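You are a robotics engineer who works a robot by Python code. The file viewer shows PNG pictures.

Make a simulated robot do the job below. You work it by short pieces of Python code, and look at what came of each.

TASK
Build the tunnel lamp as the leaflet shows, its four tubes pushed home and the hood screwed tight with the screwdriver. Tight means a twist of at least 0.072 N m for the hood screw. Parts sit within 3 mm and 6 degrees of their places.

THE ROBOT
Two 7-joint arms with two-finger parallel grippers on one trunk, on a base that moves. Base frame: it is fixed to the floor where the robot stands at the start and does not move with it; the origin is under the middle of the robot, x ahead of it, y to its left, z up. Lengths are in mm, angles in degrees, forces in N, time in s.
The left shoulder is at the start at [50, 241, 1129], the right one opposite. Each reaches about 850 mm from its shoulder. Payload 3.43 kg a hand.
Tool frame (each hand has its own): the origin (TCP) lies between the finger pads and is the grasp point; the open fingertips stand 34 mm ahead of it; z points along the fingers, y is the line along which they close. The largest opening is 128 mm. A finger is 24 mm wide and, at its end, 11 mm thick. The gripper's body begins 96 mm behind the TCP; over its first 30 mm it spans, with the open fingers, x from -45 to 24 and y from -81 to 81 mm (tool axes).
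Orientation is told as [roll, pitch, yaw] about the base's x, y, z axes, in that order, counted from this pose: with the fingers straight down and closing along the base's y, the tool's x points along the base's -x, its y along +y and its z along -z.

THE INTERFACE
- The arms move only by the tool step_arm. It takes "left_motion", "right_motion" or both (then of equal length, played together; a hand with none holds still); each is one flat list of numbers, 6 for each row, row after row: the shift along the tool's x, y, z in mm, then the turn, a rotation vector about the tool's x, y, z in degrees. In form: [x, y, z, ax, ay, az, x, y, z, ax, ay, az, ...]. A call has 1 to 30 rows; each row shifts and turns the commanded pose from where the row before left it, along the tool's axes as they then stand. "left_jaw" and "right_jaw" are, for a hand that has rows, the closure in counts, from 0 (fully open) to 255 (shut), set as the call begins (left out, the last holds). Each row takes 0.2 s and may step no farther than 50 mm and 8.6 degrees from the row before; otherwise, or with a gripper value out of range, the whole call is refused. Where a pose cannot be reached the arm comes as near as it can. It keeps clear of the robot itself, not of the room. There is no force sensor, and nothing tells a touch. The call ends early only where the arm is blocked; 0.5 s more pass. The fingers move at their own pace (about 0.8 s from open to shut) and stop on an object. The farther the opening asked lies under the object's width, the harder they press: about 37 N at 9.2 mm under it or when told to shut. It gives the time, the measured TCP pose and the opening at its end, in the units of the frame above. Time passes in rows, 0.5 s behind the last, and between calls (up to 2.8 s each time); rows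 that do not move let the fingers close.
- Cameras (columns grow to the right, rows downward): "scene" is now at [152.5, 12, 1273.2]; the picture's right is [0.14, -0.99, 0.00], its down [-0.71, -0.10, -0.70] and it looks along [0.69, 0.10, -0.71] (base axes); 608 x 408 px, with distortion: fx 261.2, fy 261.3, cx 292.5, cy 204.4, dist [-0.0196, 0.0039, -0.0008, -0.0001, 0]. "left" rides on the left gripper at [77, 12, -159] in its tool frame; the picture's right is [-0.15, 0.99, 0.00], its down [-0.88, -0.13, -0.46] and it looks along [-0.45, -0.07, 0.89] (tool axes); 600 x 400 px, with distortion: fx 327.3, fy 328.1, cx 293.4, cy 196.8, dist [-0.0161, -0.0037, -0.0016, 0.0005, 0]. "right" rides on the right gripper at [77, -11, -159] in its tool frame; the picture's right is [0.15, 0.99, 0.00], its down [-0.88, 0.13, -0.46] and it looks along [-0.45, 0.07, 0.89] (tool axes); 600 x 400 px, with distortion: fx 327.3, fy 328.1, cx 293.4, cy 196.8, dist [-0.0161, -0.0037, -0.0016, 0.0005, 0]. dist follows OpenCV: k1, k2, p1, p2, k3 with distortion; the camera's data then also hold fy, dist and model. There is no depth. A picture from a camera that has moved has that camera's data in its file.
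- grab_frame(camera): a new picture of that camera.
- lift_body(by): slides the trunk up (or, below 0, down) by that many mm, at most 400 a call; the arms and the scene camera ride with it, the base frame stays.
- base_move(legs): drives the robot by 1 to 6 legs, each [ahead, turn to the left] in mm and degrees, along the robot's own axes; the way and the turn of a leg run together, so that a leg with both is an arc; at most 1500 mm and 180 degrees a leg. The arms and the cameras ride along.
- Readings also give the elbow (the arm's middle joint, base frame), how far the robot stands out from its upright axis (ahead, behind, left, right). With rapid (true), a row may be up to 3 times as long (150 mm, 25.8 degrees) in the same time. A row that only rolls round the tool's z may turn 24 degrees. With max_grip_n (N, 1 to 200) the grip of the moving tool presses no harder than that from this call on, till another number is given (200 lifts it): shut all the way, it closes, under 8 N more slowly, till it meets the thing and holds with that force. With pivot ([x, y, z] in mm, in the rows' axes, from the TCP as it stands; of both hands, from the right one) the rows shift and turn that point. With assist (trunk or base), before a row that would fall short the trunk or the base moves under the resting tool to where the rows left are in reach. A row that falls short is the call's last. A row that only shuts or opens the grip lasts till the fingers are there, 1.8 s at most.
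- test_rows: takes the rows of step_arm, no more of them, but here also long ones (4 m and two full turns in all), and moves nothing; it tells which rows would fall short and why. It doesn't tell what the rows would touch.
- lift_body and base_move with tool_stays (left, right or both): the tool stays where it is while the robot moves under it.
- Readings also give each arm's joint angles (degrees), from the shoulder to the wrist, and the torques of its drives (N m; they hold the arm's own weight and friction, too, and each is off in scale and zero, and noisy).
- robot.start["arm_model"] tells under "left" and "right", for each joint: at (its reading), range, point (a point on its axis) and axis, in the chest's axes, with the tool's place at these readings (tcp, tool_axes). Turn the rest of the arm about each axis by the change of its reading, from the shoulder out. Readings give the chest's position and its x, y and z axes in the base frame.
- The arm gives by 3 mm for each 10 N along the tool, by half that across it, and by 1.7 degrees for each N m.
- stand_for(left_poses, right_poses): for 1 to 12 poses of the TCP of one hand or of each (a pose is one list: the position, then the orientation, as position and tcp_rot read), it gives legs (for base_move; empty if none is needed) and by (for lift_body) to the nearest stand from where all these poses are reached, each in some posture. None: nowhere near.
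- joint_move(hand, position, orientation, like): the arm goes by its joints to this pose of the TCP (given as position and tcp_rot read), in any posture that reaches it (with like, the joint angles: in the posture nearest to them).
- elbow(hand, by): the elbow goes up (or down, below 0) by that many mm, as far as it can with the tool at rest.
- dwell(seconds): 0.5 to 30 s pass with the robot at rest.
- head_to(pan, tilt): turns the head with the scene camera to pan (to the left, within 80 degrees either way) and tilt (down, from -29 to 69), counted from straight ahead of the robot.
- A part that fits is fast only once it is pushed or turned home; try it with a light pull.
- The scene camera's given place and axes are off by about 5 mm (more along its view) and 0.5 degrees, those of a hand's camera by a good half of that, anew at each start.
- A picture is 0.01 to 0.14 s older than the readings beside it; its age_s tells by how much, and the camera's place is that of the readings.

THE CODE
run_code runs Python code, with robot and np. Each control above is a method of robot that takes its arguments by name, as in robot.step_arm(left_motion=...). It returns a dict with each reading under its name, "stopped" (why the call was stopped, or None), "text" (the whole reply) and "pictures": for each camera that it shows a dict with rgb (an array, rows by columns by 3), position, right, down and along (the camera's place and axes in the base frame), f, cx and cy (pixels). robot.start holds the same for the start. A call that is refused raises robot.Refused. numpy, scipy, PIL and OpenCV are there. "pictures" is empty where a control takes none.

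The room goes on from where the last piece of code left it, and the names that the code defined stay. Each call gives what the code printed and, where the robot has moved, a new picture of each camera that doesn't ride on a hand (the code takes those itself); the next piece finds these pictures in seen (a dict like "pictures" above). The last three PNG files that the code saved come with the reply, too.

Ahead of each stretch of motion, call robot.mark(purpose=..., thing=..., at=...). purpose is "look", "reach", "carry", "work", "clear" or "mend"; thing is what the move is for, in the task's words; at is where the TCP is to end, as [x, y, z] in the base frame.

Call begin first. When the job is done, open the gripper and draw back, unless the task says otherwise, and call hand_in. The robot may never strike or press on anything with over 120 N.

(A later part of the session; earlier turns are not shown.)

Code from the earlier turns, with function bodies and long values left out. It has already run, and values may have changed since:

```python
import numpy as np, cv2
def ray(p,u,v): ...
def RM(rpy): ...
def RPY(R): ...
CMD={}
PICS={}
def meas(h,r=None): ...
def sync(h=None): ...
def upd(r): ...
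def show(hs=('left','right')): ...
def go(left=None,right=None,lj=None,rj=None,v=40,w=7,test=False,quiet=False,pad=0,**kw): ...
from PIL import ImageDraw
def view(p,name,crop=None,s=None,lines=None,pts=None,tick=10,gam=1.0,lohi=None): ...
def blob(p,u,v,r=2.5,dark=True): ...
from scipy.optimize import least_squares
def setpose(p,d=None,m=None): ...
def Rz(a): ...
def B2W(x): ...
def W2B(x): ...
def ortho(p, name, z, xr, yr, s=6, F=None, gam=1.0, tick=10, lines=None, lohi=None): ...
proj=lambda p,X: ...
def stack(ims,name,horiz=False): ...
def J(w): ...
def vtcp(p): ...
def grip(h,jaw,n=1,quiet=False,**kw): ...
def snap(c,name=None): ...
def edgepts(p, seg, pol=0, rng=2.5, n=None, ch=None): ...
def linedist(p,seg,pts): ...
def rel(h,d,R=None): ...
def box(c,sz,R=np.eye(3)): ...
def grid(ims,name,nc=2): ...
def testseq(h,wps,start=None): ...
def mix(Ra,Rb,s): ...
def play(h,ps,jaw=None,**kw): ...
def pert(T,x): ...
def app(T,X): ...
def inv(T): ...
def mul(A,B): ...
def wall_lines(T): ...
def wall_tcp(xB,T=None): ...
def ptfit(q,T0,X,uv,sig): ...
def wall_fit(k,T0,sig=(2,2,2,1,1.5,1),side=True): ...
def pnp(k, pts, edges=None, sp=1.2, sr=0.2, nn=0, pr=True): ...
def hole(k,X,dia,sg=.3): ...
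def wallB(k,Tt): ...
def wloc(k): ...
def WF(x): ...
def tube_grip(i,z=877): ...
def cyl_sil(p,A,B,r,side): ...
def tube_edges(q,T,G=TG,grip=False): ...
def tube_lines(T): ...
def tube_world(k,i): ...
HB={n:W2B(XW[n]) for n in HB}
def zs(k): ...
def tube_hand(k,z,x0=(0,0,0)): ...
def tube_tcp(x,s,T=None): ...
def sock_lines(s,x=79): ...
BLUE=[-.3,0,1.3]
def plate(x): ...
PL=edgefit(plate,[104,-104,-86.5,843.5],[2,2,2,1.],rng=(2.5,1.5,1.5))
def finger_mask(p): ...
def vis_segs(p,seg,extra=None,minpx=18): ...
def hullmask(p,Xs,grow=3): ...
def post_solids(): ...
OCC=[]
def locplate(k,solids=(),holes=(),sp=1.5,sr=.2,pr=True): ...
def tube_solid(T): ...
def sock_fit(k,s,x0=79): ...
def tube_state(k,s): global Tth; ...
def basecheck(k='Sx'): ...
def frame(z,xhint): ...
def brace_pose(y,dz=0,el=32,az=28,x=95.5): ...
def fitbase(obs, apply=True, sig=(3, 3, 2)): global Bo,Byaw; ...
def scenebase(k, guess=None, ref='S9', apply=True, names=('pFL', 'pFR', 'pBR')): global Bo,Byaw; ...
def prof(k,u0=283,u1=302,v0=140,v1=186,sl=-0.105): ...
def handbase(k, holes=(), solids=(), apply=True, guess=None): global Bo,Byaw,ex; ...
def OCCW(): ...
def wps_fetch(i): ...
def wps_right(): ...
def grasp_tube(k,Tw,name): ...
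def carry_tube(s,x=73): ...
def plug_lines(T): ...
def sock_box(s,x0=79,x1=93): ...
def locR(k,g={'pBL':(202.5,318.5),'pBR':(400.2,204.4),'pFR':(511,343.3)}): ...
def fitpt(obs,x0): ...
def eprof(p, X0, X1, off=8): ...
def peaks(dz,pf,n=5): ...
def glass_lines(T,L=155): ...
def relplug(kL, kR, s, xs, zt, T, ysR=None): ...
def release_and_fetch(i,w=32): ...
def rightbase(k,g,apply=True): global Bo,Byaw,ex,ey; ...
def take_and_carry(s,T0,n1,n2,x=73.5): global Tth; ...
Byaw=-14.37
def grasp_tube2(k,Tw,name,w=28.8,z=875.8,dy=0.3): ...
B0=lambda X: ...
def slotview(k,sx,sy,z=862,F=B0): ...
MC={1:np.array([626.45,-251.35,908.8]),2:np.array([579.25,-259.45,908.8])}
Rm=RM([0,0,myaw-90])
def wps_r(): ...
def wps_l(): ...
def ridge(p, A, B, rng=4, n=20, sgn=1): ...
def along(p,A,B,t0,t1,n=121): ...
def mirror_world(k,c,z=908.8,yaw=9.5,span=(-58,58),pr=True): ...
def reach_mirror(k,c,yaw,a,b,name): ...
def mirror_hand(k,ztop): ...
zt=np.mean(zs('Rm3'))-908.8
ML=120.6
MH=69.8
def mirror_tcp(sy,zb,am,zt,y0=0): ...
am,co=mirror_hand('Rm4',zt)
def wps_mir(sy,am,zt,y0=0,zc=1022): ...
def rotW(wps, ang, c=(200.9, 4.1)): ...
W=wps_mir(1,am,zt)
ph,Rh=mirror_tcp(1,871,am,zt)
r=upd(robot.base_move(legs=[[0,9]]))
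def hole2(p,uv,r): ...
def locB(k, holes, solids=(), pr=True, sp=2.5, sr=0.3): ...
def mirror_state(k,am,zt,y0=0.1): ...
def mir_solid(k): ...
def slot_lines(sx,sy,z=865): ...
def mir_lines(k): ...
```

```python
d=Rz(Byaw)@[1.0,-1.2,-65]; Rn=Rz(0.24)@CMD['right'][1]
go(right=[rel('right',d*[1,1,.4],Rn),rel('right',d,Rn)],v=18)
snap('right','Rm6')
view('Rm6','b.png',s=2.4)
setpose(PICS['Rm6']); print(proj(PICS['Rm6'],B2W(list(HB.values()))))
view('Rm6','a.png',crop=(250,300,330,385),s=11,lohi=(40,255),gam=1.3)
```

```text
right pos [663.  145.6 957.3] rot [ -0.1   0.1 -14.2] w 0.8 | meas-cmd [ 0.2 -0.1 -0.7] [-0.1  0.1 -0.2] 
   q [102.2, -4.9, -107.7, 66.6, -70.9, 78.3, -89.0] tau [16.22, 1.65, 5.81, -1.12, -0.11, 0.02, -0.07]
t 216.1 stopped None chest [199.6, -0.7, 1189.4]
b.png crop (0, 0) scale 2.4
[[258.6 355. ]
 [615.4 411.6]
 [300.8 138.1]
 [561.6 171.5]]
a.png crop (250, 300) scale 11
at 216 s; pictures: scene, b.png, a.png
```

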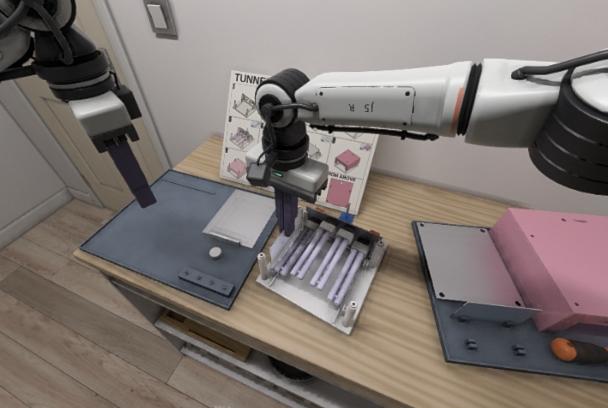

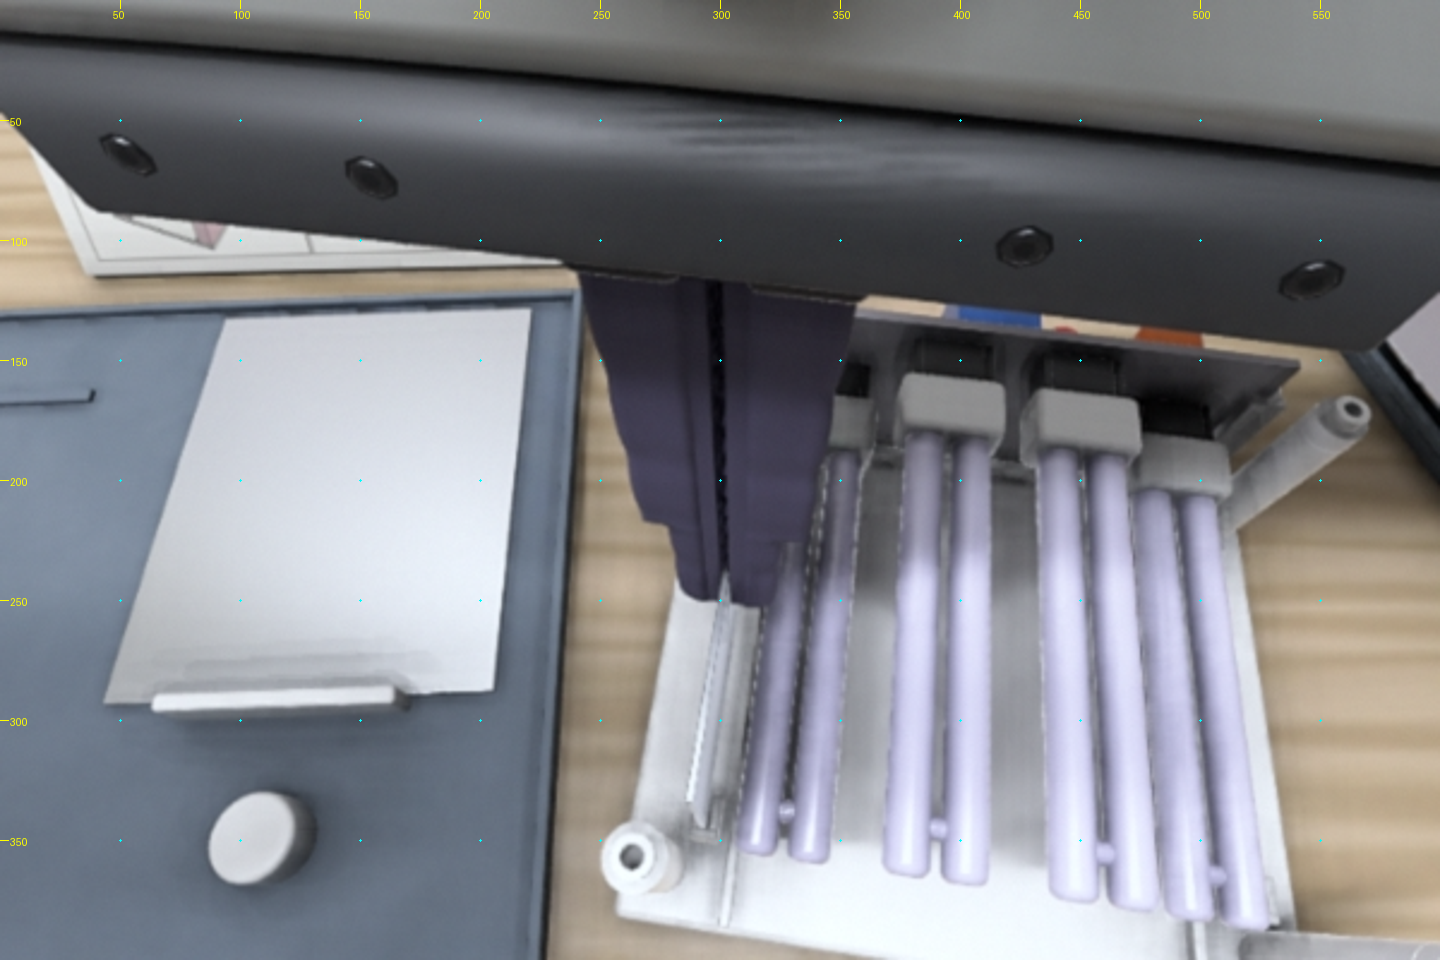

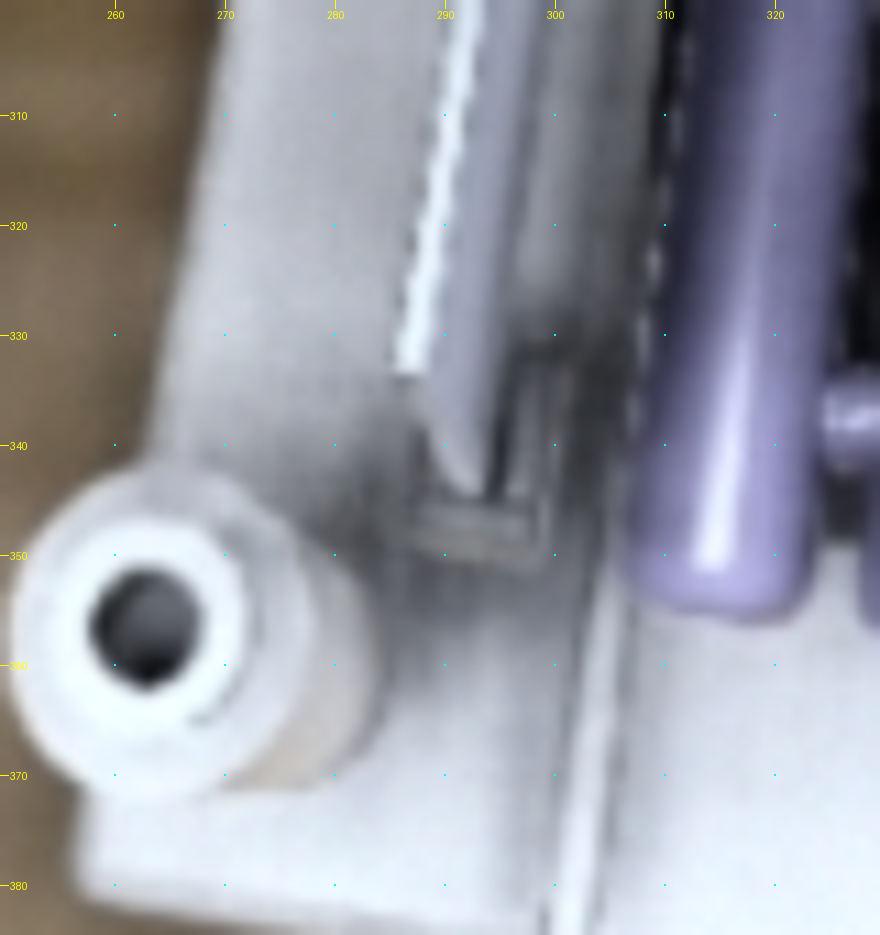

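```python
locB('Rm6',{'pFL':(262.8,356.5),'pBR':(562.3,171)},[mir_solid('Rm6')])
F,Bk=mirror_state('Rm6',am,zt)
a=view('Rm6',None,crop=(275,320,310,358),s=22,lohi=(50,200)); b=view('Rm6',None,crop=(275,320,310,358),s=22,lohi=(50,200),lines=slot_lines(-1,1)+mir_lines('Rm6')); stack([a,b],'a.png',horiz=True)
```

```text
locB [0.82, 0.59, 0.55, 0.41, -0.09, -0.52] sd [0.39, 0.48, 0.3, 0.1, 0.08, 0.05] holes [[0.1, -0.0], [0.0, 0.0]] [(26, -0.01, 0.1), (22, -0.0, 0.12)]
bottom corners: front [-60.6, 80.23, 870.67] rear [60.0, 79.61, 870.19] rpy [0.2, 0.23, -0.29]
at 216 s; pictures: a.png
```

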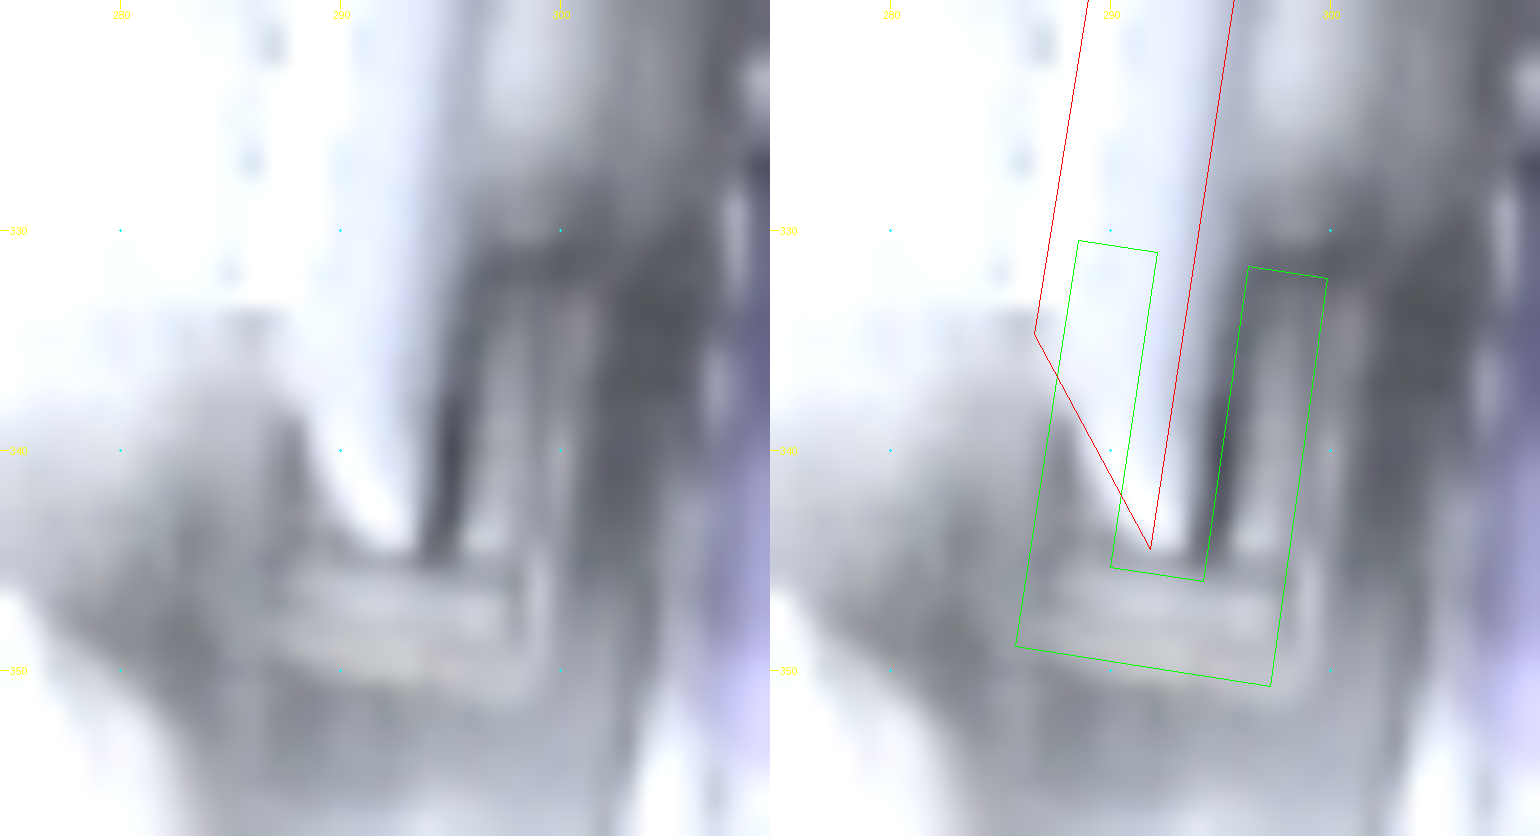

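```python
d=Rz(Byaw)@[0.3,-0.15,0]; Rn=Rz(0.2)@CMD['right'][1]
go(right=[rel('right',d+[0,0,-2],Rn),rel('right',d+[0,0,-10.5],Rn)],v=2.6)
snap('right','Rm7')
locB('Rm7',{'pFL':(259.5,356.5),'pBR':(571.3,163)},[mir_solid('Rm7')])
F,Bk=mirror_state('Rm7',am,zt)
a=view('Rm7',None,crop=(275,320,310,358),s=22,lohi=(50,200)); b=view('Rm7',None,crop=(275,320,310,358),s=22,lohi=(50,200),lines=slot_lines(-1,1)+mir_lines('Rm7')); stack([a,b],'a.png',horiz=True)
```

```text
right pos [662.4 145.4 947.7] rot [  0.2   0.1 -13.7] w 0.8 | meas-cmd [-0.6 -0.1  0.2] [0.2 0.  0.1] 
   q [101.5, -4.7, -108.2, 67.3, -71.7, 77.3, -88.9] tau [14.61, 1.29, 5.86, -0.11, 0.34, 0.19, -0.06]
t 217.6 stopped None chest [199.7, -0.7, 1189.4]
locB [1.32, 0.42, -0.29, 0.41, -0.02, -0.42] sd [0.36, 0.45, 0.28, 0.09, 0.08, 0.05] holes [[0.1, -0.0], [0.0, 0.0]] [(26, -0.01, 0.05), (20, -0.0, 0.11)]
bottom corners: front [-60.29, 79.59, 860.94] rear [60.31, 80.11, 861.0] rpy [0.34, -0.03, 0.25]
at 218 s; pictures: scene, a.png
```

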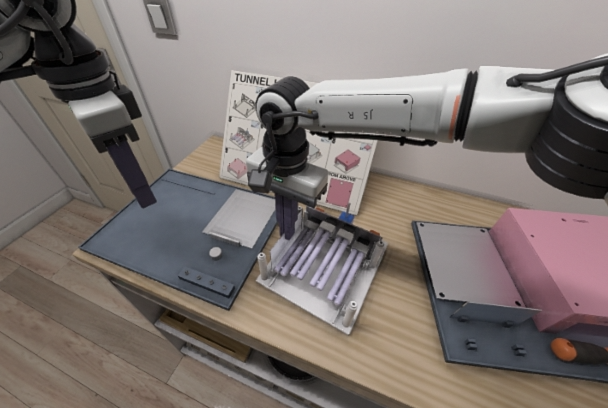

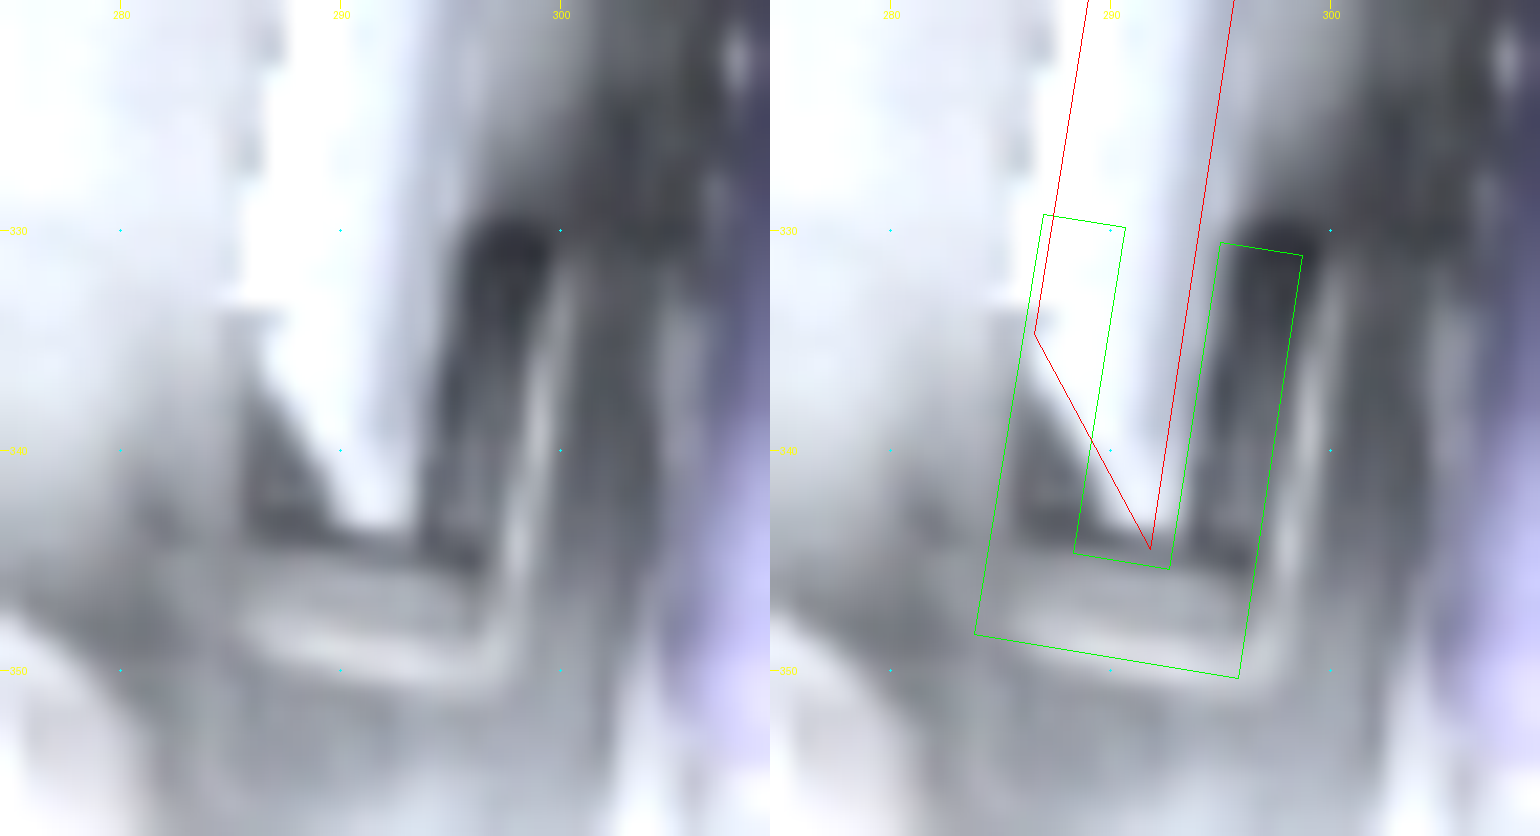

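```python
go(right=[rel('right',[0,0,-23])],v=4.5)
snap('right','Rm8')
p=PICS['Rm8']; setpose(p); print(proj(p,B2W(list(HB.values()))))
view('Rm8','a.png',s=2.4)
```

```text
right pos [662.4 144.7 931.2] rot [  0.    0.  -13.8] w 0.8 | meas-cmd [-0.6 -0.8  6.7] [ 0.  0. -0.] 
   q [99.5, -5.1, -109.2, 66.7, -72.8, 75.8, -89.0] tau [10.55, 1.59, 2.65, 0.07, -0.38, -0.02, -0.2]
t 219.1 stopped None chest [198.0, -0.1, 1189.2]
[[249.4 349.6]
 [663.3 417.7]
 [300.5 111.9]
 [590.6 149. ]]
a.png crop (0, 0) scale 2.4
at 219 s; pictures: scene, a.png
```

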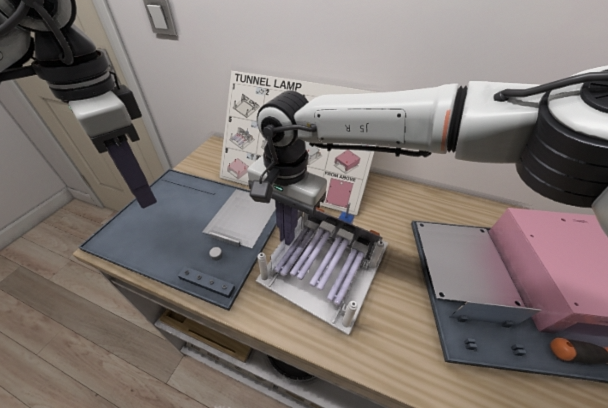

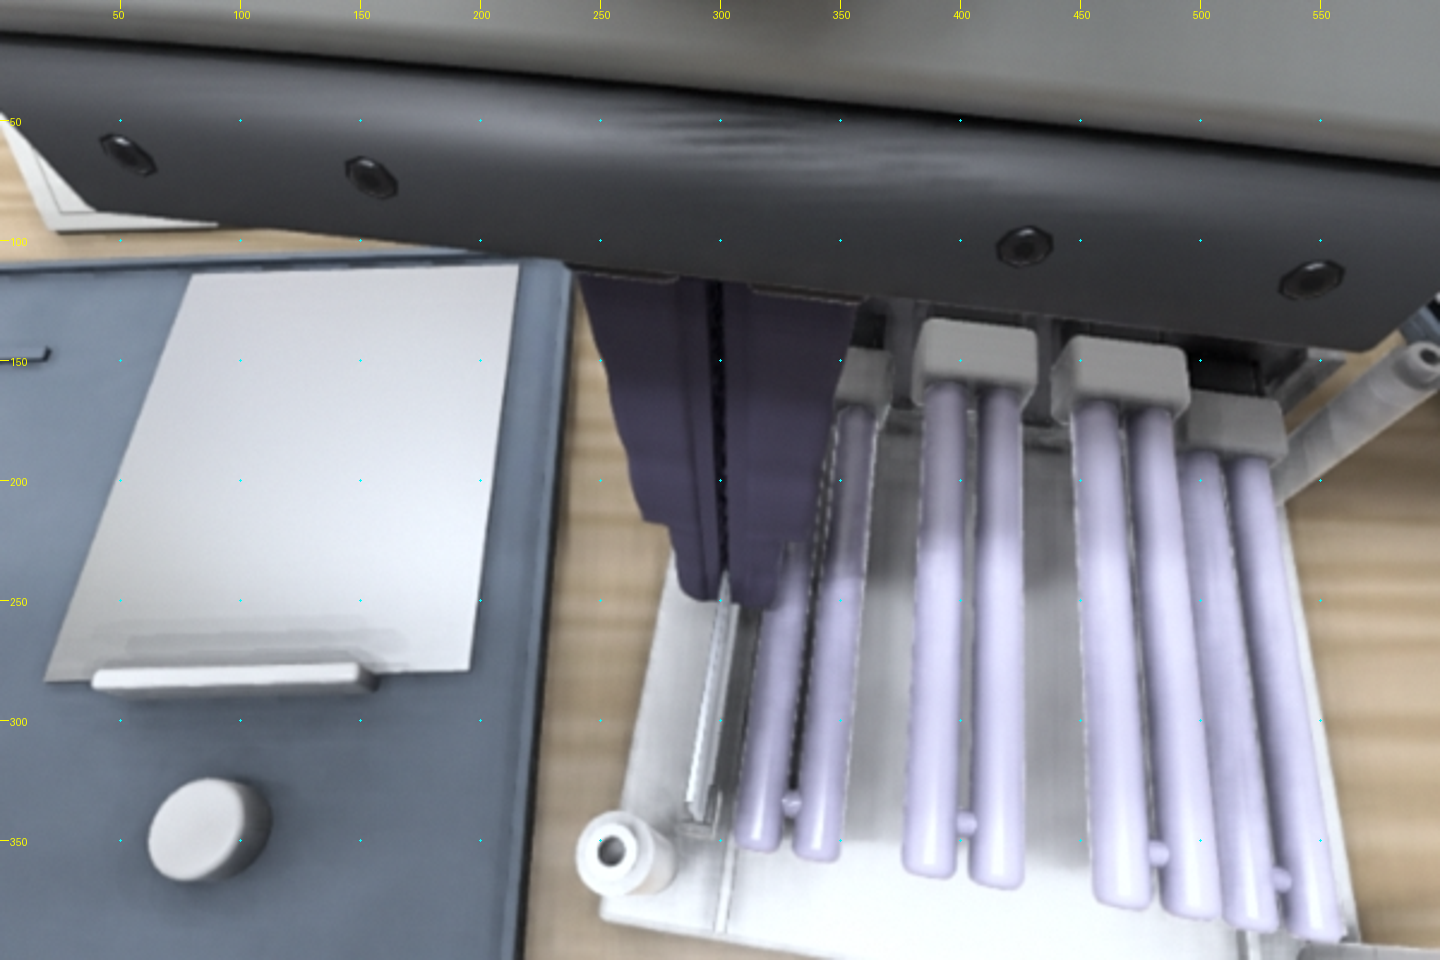

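```python
locB('Rm8',{'pFL':(254.3,354.2),'pBR':(594.5,148.7)},[mir_solid('Rm8')])
F,Bk=mirror_state('Rm8',am,zt); print(zs('Rm8'),zs('Rm7'),zs('Rm6'))
# floor height from the base's top outer corners seen in several earlier pictures
def cornerviews(ks,Xb,z,Fs):
    ims=[]
    for k,F_ in zip(ks,Fs):
        im=ortho(k,None,z,(Xb[0]-14,Xb[0]+22),(Xb[1]-18,Xb[1]+18),s=10,F=F_,tick=5); ImageDraw.Draw(im).text((100,15),k+' z%g'%z,fill=(255,0,255)); ims.append(im)
    return ims
grid(cornerviews(['Rm5','Rm6','Rm8','La7','La5'],(-87,100),843,[B2W]*3+[B0]*2)+cornerviews(['Rm5','Rm6','Rm8','La7','La5'],(-87,72),843,[B2W]*3+[B0]*2),'a.png',nc=5)
```

```text
Traceback (most recent call last):
  File "code156", line 1, in <module>
    locB('Rm8',{'pFL':(254.3,354.2),'pBR':(594.5,148.7)},[mir_solid('Rm8')])
    ~~~~^^^^^^^^^^^^^^^^^^^^^^^^^^^^^^^^^^^^^^^^^^^^^^^^^^^^^^^^^^^^^^^^^^^^
  File "code151", line 8, in locB
    pts=[(B2W(HB[n]),hole2(p,uv,2.75*p['f']/np.linalg.norm(B2W(HB[n])-p['position']))) for n,uv in holes.items()]
                     ~~~~~^^^^^^^^^^^^^^^^^^^^^^^^^^^^^^^^^^^^^^^^^^^^^^^^^^^^^^^^^^^
  File "code151", line 2, in hole2
    b=blob(p,*uv,r=r+.7); return np.array(blob(p,*b,r=r+.3))
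  File "code9", line 11, in blob
    lo=w[m>.5].min(); hi=w[m>.5].max(); ww=np.clip((lo+.6*(hi-lo))-w,0,None)*m
       ~^^^^^^
IndexError: boolean index did not match indexed array along axis 1; size of axis is 12 but size of corresponding boolean axis is 13
at 219 s; pictures: none, as the robot has not moved
```

```python
locB('Rm8',{'pFL':(254.3,354.2)},[mir_solid('Rm8')])
F,Bk=mirror_state('Rm8',am,zt); print(zs('Rm8'),zs('Rm7'),zs('Rm6'))
def cornerviews(ks,Xb,z,Fs):
    ims=[]
    for k,F_ in zip(ks,Fs):
        im=ortho(k,None,z,(Xb[0]-14,Xb[0]+22),(Xb[1]-18,Xb[1]+18),s=10,F=F_,tick=5); ImageDraw.Draw(im).text((100,15),k+' z%g'%z,fill=(255,0,255)); ims.append(im)
    return ims
grid(cornerviews(['Rm5','Rm6','Rm8','La7','La5'],(-87,100),843,[B2W]*3+[B0]*2)+cornerviews(['Rm5','Rm6','Rm8','La7','La5'],(-87,72),843,[B2W]*3+[B0]*2),'a.png',nc=5)
view('Rm8','b.png',crop=(275,235,320,358),s=9,lohi=(50,255))
```

```text
locB [1.81, 0.82, 0.22, 0.33, -0.17, -0.42] sd [0.54, 0.48, 2.3, 0.11, 0.13, 0.12] holes [[0.1, 0.0]] [(26, -0.01, 0.09), (23, 0.0, 0.12)]
bottom corners: front [-60.2, 79.64, 843.94] rear [60.4, 80.12, 844.02] rpy [0.32, -0.04, 0.23]
[932.5 931.2 929.5] [949.4 947.7 948.8] [958.9 957.3 957.3]
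b.png crop (275, 235) scale 9
at 219 s; pictures: a.png, b.png
```

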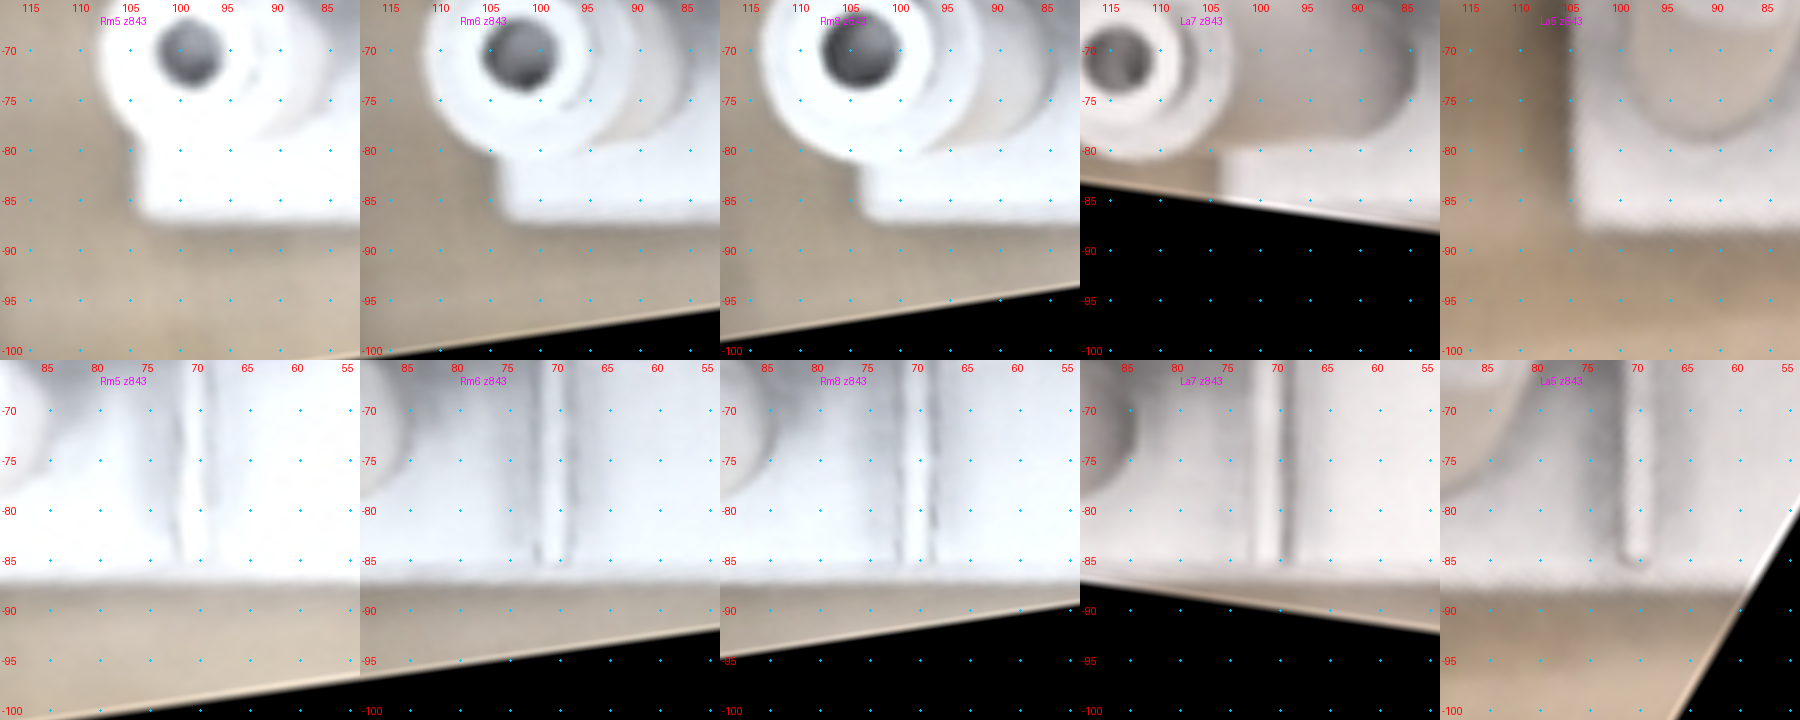

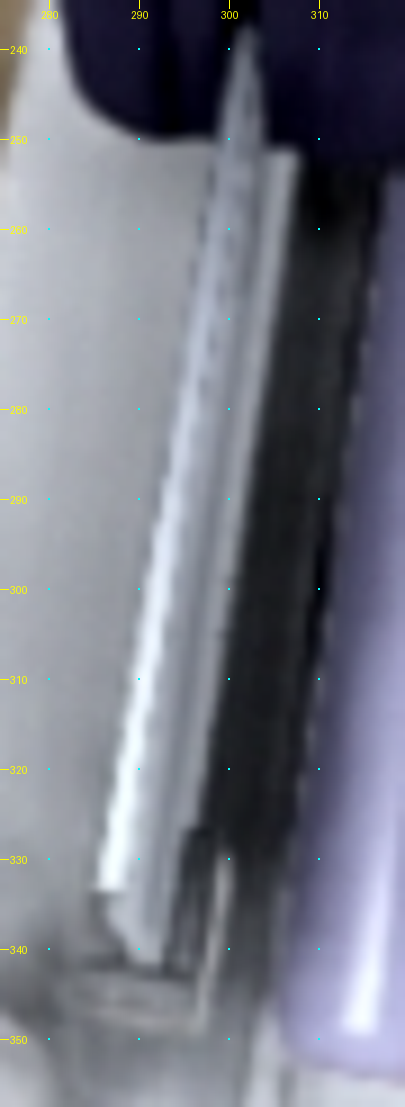

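```python
p,R=meas('right')
robot.mark(purpose='clear',thing='side mirror',at=(p+[0,0,40]).tolist())
go(right=[(p+[0,0,-0.5],R)],v=8,quiet=True)
grip('right',J(15))
p0,R0_=CMD['right']; g=np.array([627.3,-251.7,908.8+34+12])
W=[(p0+[0,0,25],R0_,14),(p0+[-2,-25,58],Rz(-4)@R0_),(g+[3,45,32],mix(R0_,Rm,.9)),(g,Rm,25)]
r=go(right=W,test=True)
if 'every row' in r['text']:
    robot.mark(purpose='reach',thing='side mirror',at=(MC[1]+[0,0,18]).tolist())
    go(right=W)
    snap('right','Rn1'); snap('scene','S17'); snap('left','Ln1')
    c1,y1,a1,b1=mirror_world('Rn1',MC[1]); print(vtcp('Rn1')[0],RPY(vtcp('Rn1')[1]),zs('Rn1'))
    view('Rn1','a.png',s=2.4); view('S17','b.png',crop=(240,190,420,340),s=6)
```

```text
right width 15.2 None t 220.3
15 every row is in reach
right pos [ 624.9 -253.   955.1] rot [ -0.3   0.  -80.5] w 15.2 | meas-cmd [-2.4 -1.3  0.3] [-0.   0.3  0. ] 
   q [119.9, 68.4, -124.2, 119.9, -83.6, 79.7, -42.6] tau [10.17, -3.07, 6.21, 0.31, 0.02, 0.16, -0.12]
t 223.8 stopped None chest [198.6, 0.4, 1188.6]
mirror [626.87, -251.28, 908.8] 9.66 ends 59.09 62.12 rms 0.1 width px 3.05
[ 626.2 -254.2  956.8] [ -0.1  -0.1 -80.4] [956.8 955.1 955.1]
a.png crop (0, 0) scale 2.4
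b.png crop (240, 190) scale 6
at 224 s; pictures: scene, a.png, b.png
```

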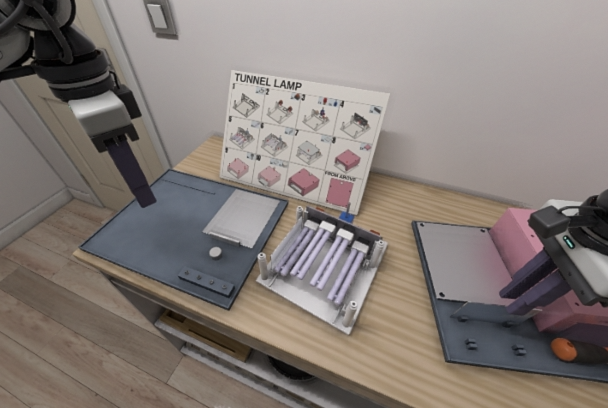

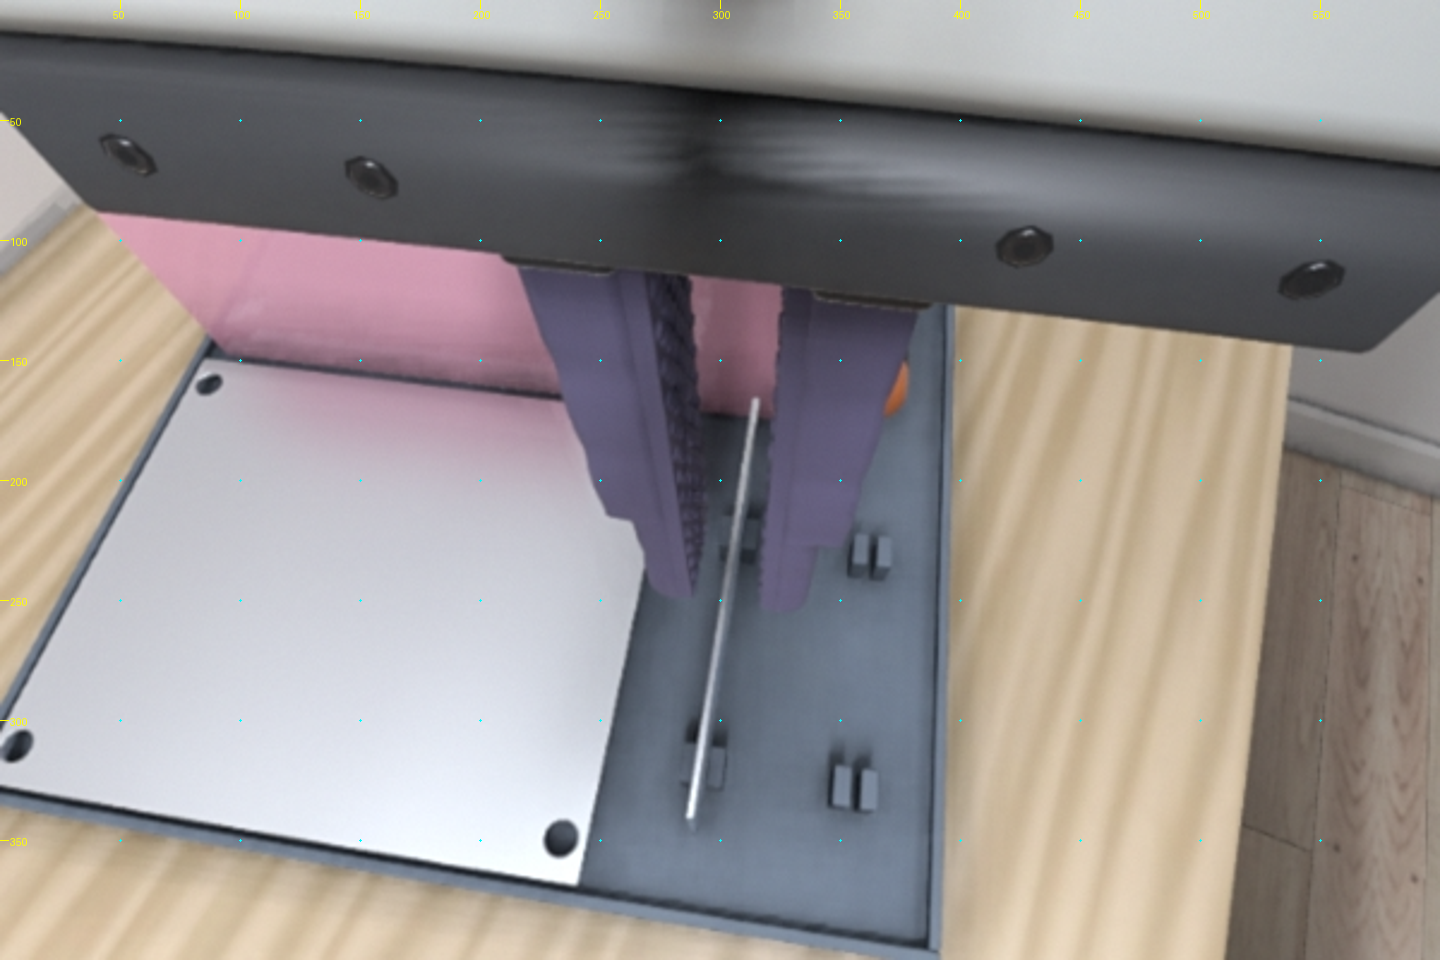

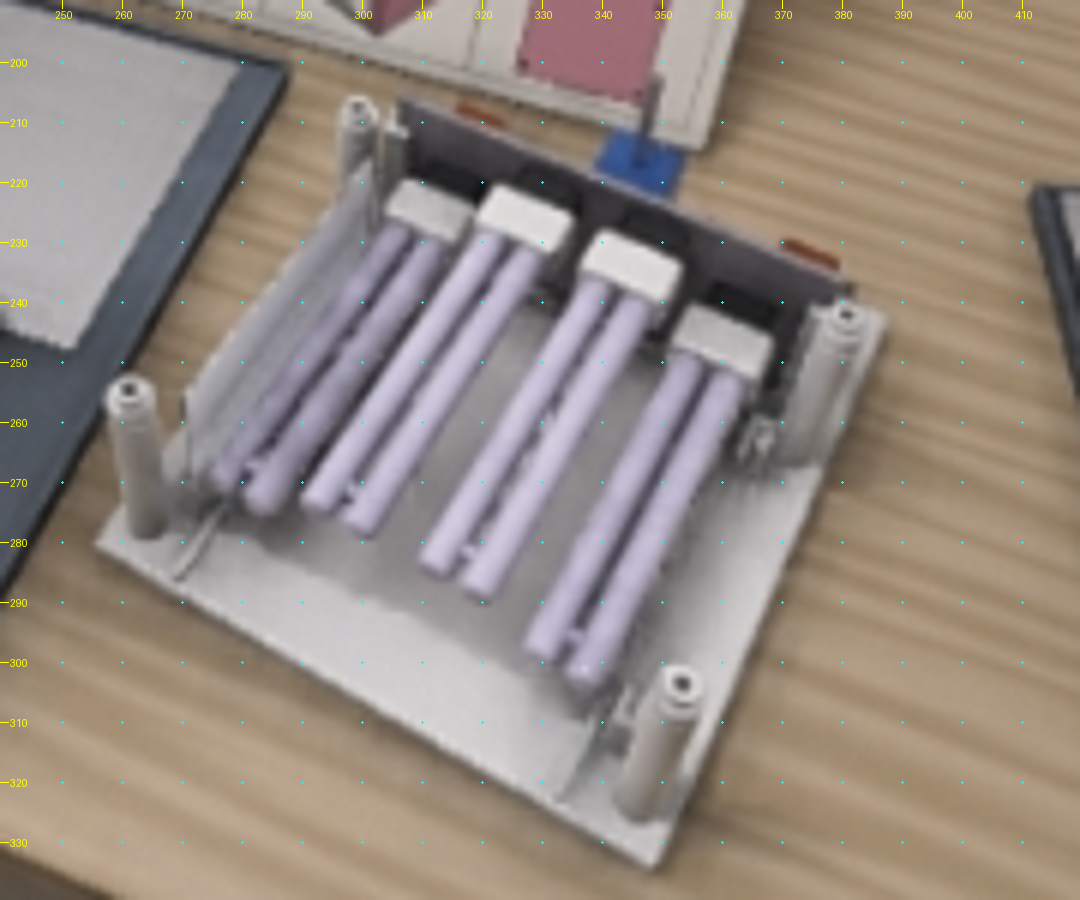

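```python
reach_mirror('Rn1',c1+[0.2,0,0],y1,a1,b1,'Rn2')
view('Rn2','a.png',s=2.4)
```

```text
d [  1.2   1.5 -28.9] 0.0653579650929288 [-2.4 -1.3  0.3]
right pos [ 626.9 -252.6  927. ] rot [ -0.3  -0.1 -80.5] w 15.2 | meas-cmd [-0.6 -1.8  1. ] [-0.1  0.3 -0. ] 
   q [112.7, 68.2, -121.9, 119.4, -87.8, 76.9, -41.7] tau [10.05, -2.93, 5.75, 0.46, -0.01, -0.05, -0.1]
t 225.0 stopped None chest [198.7, 0.6, 1189.1]
mirror [627.67, -251.18, 908.8] 9.6 ends 60.72 60.61 rms 0.03 width px 3.1
in tool [ 0.7  0.8 18.9] [61.4  0.8 18.7] [927.7 927.  925.6] 0.023539233460141418
a.png crop (0, 0) scale 2.4
at 225 s; pictures: scene, a.png
```

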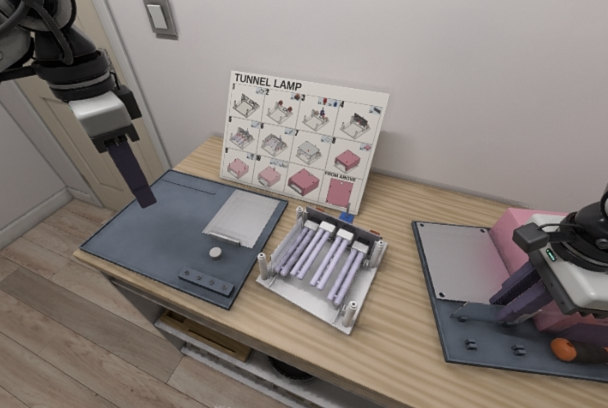

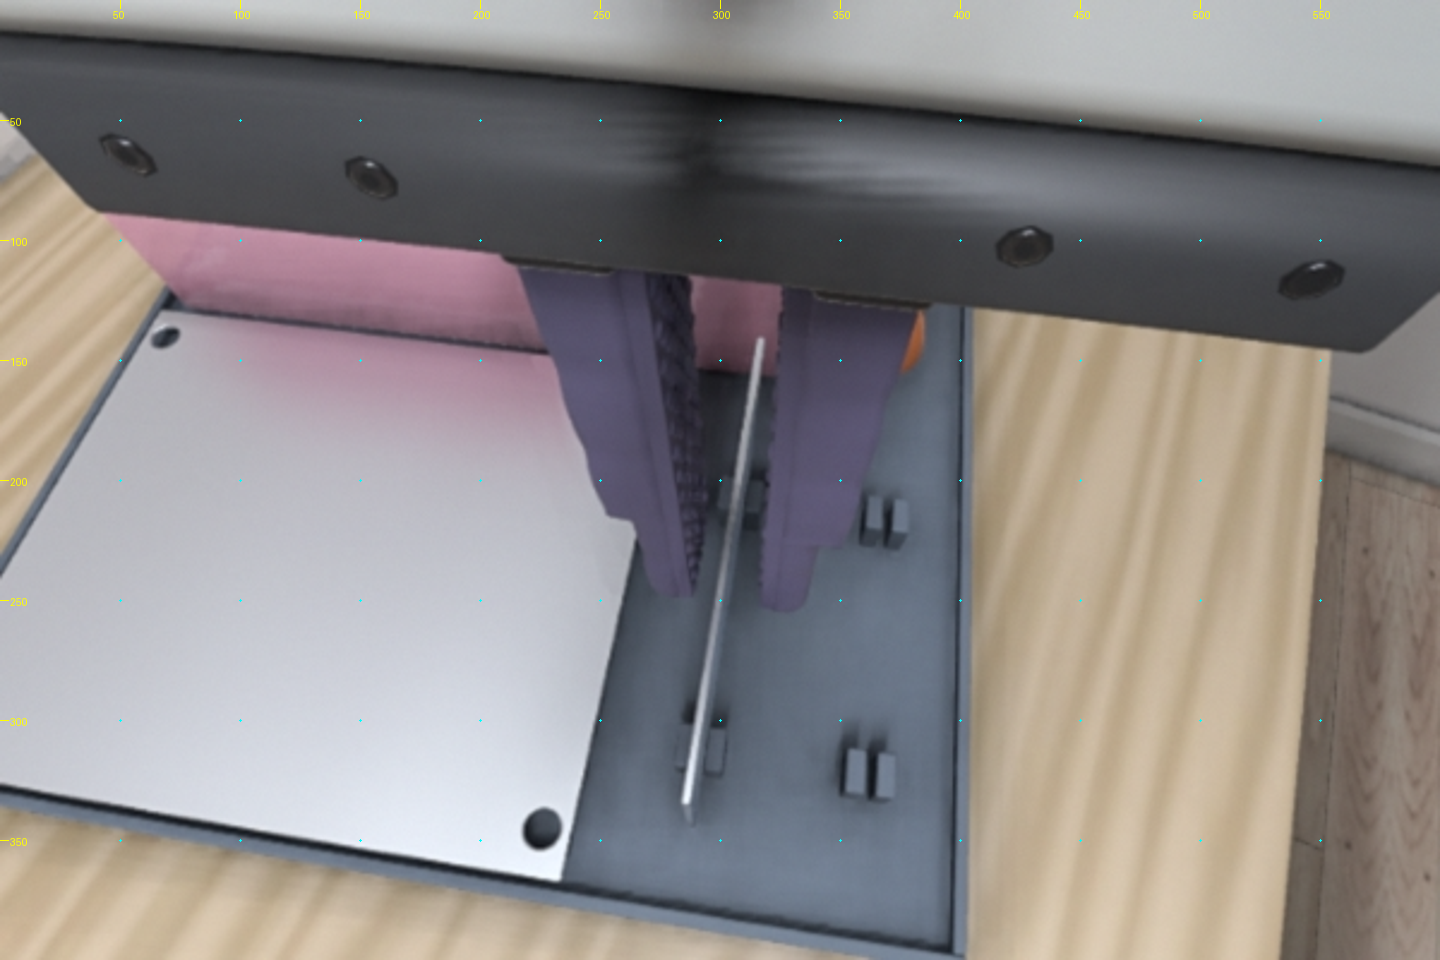

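```python
grip('right',255)
snap('right','Rn3'); zt=np.mean(zs('Rn3'))-908.8; print(zt,zs('Rn3')); am,co=mirror_hand('Rn3',zt)
ph,Rh=mirror_tcp(-1,871,am,zt); ph=ph+[0.4,-1.9,0]; Rh=Rz(0.4)@Rh; p0,R0_=CMD['right']
W=[(p0+[0,0,22],R0_,14),(np.r_[p0[:2]+[0,35],1005],mix(R0_,Rh,.15)),(np.r_[ph[:2]+[-4,-30],1026],mix(R0_,Rh,.92)),(np.r_[ph[:2],1008],Rh,22),(ph,Rh,15)]
r=go(right=W,test=True)
if 'every row' in r['text']:
    robot.mark(purpose='carry',thing='side mirror',at=(ph-[0,0,28]).tolist())
    go(right=W)
    snap('right','Rn4'); print(proj(PICS['Rn4'],B2W(list(HB.values()))))
    view('Rn4','a.png',s=2.4)
```

```text
right width 0.6 None t 226.0
17.516690960474193 [927.  926.  925.9]
mirror in hand: y0 0.03 y60 0.02 yaw -0.01 near end x 61.8
17 every row is in reach
right pos [626.6  -9.9 959.2] rot [ -0.1   0.  -14. ] w 0.6 | meas-cmd [2.4 0.6 0.9] [-0.1  0.  -0. ] 
   q [105.9, 25.2, -108.0, 104.6, -78.5, 75.9, -81.1] tau [13.59, -0.16, 6.4, -0.47, -0.08, 0.03, -0.13]
t 229.9 stopped None chest [198.8, -0.1, 1191.2]
[[-11.9 312.7]
 [304.4 371.1]
 [ 97.1 119.6]
 [335.6 149.6]]
a.png crop (0, 0) scale 2.4
at 230 s; pictures: scene, a.png
```

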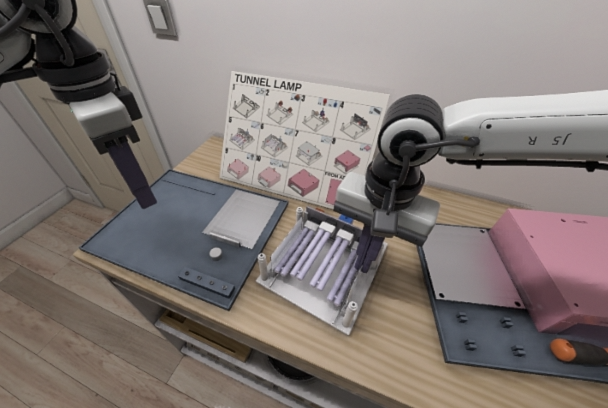

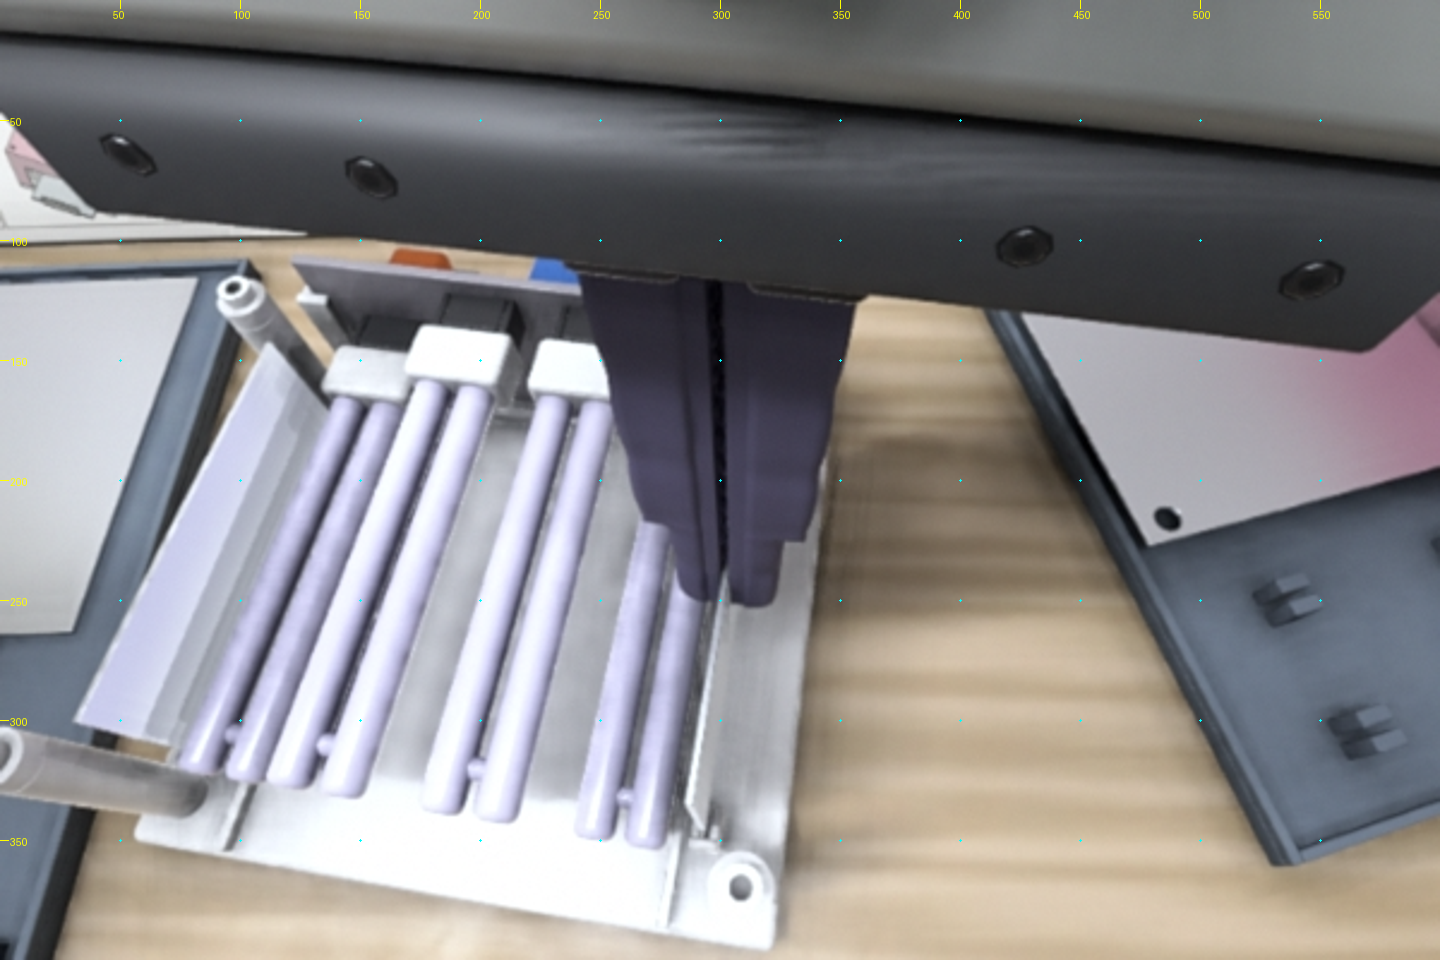

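```python
OCC.append(np.concatenate(box(B2W([0,80,878]),[124,6,72],Rz(Byaw))))
locB('Rn4',{'pFR':(308,369.3),'pBL':(97.5,119.8)},[mir_solid('Rn4')])
F,Bk=mirror_state('Rn4',am,zt,0.03)
a=view('Rn4',None,crop=(275,320,310,358),s=22,lohi=(80,255)); b=view('Rn4',None,crop=(275,320,310,358),s=22,lohi=(80,255),lines=slot_lines(-1,-1)+mir_lines('Rn4')); stack([a,b],'a.png',horiz=True)
p=PICS['Rn4']
def onBy(p,u,v,y):
    o,r=ray(p,u,v); o=W2B(o); r=r@Rz(Byaw); return o+r*(y-o[1])/r[1]
print('left mirror top corners',onBy(p,31,299.5,80),onBy(p,111,143.5,80))
view('Rn4','b.png',crop=(10,110,160,350),s=4.5,lines=[B2W([[60.3,80,843],[60.3,80,912.8],[-60.3,80,912.8],[-60.3,80,843]])])
```

```text
locB [0.07, 1.42, -1.36, 0.14, 0.04, -0.52] sd [0.4, 0.43, 0.34, 0.09, 0.09, 0.04] holes [[0.3, -0.2], [-0.3, 0.3]] [(37, 0.01, 0.26), (78, 0.0, 0.15)]
bottom corners: front [-58.25, -79.01, 872.53] rear [62.34, -78.91, 872.37] rpy [0.06, 0.08, 0.05]
left mirror top corners [-59.4  80.  914.4] [ 58.9  80.  913.8]
b.png crop (10, 110) scale 4.5
at 230 s; pictures: a.png, b.png
```

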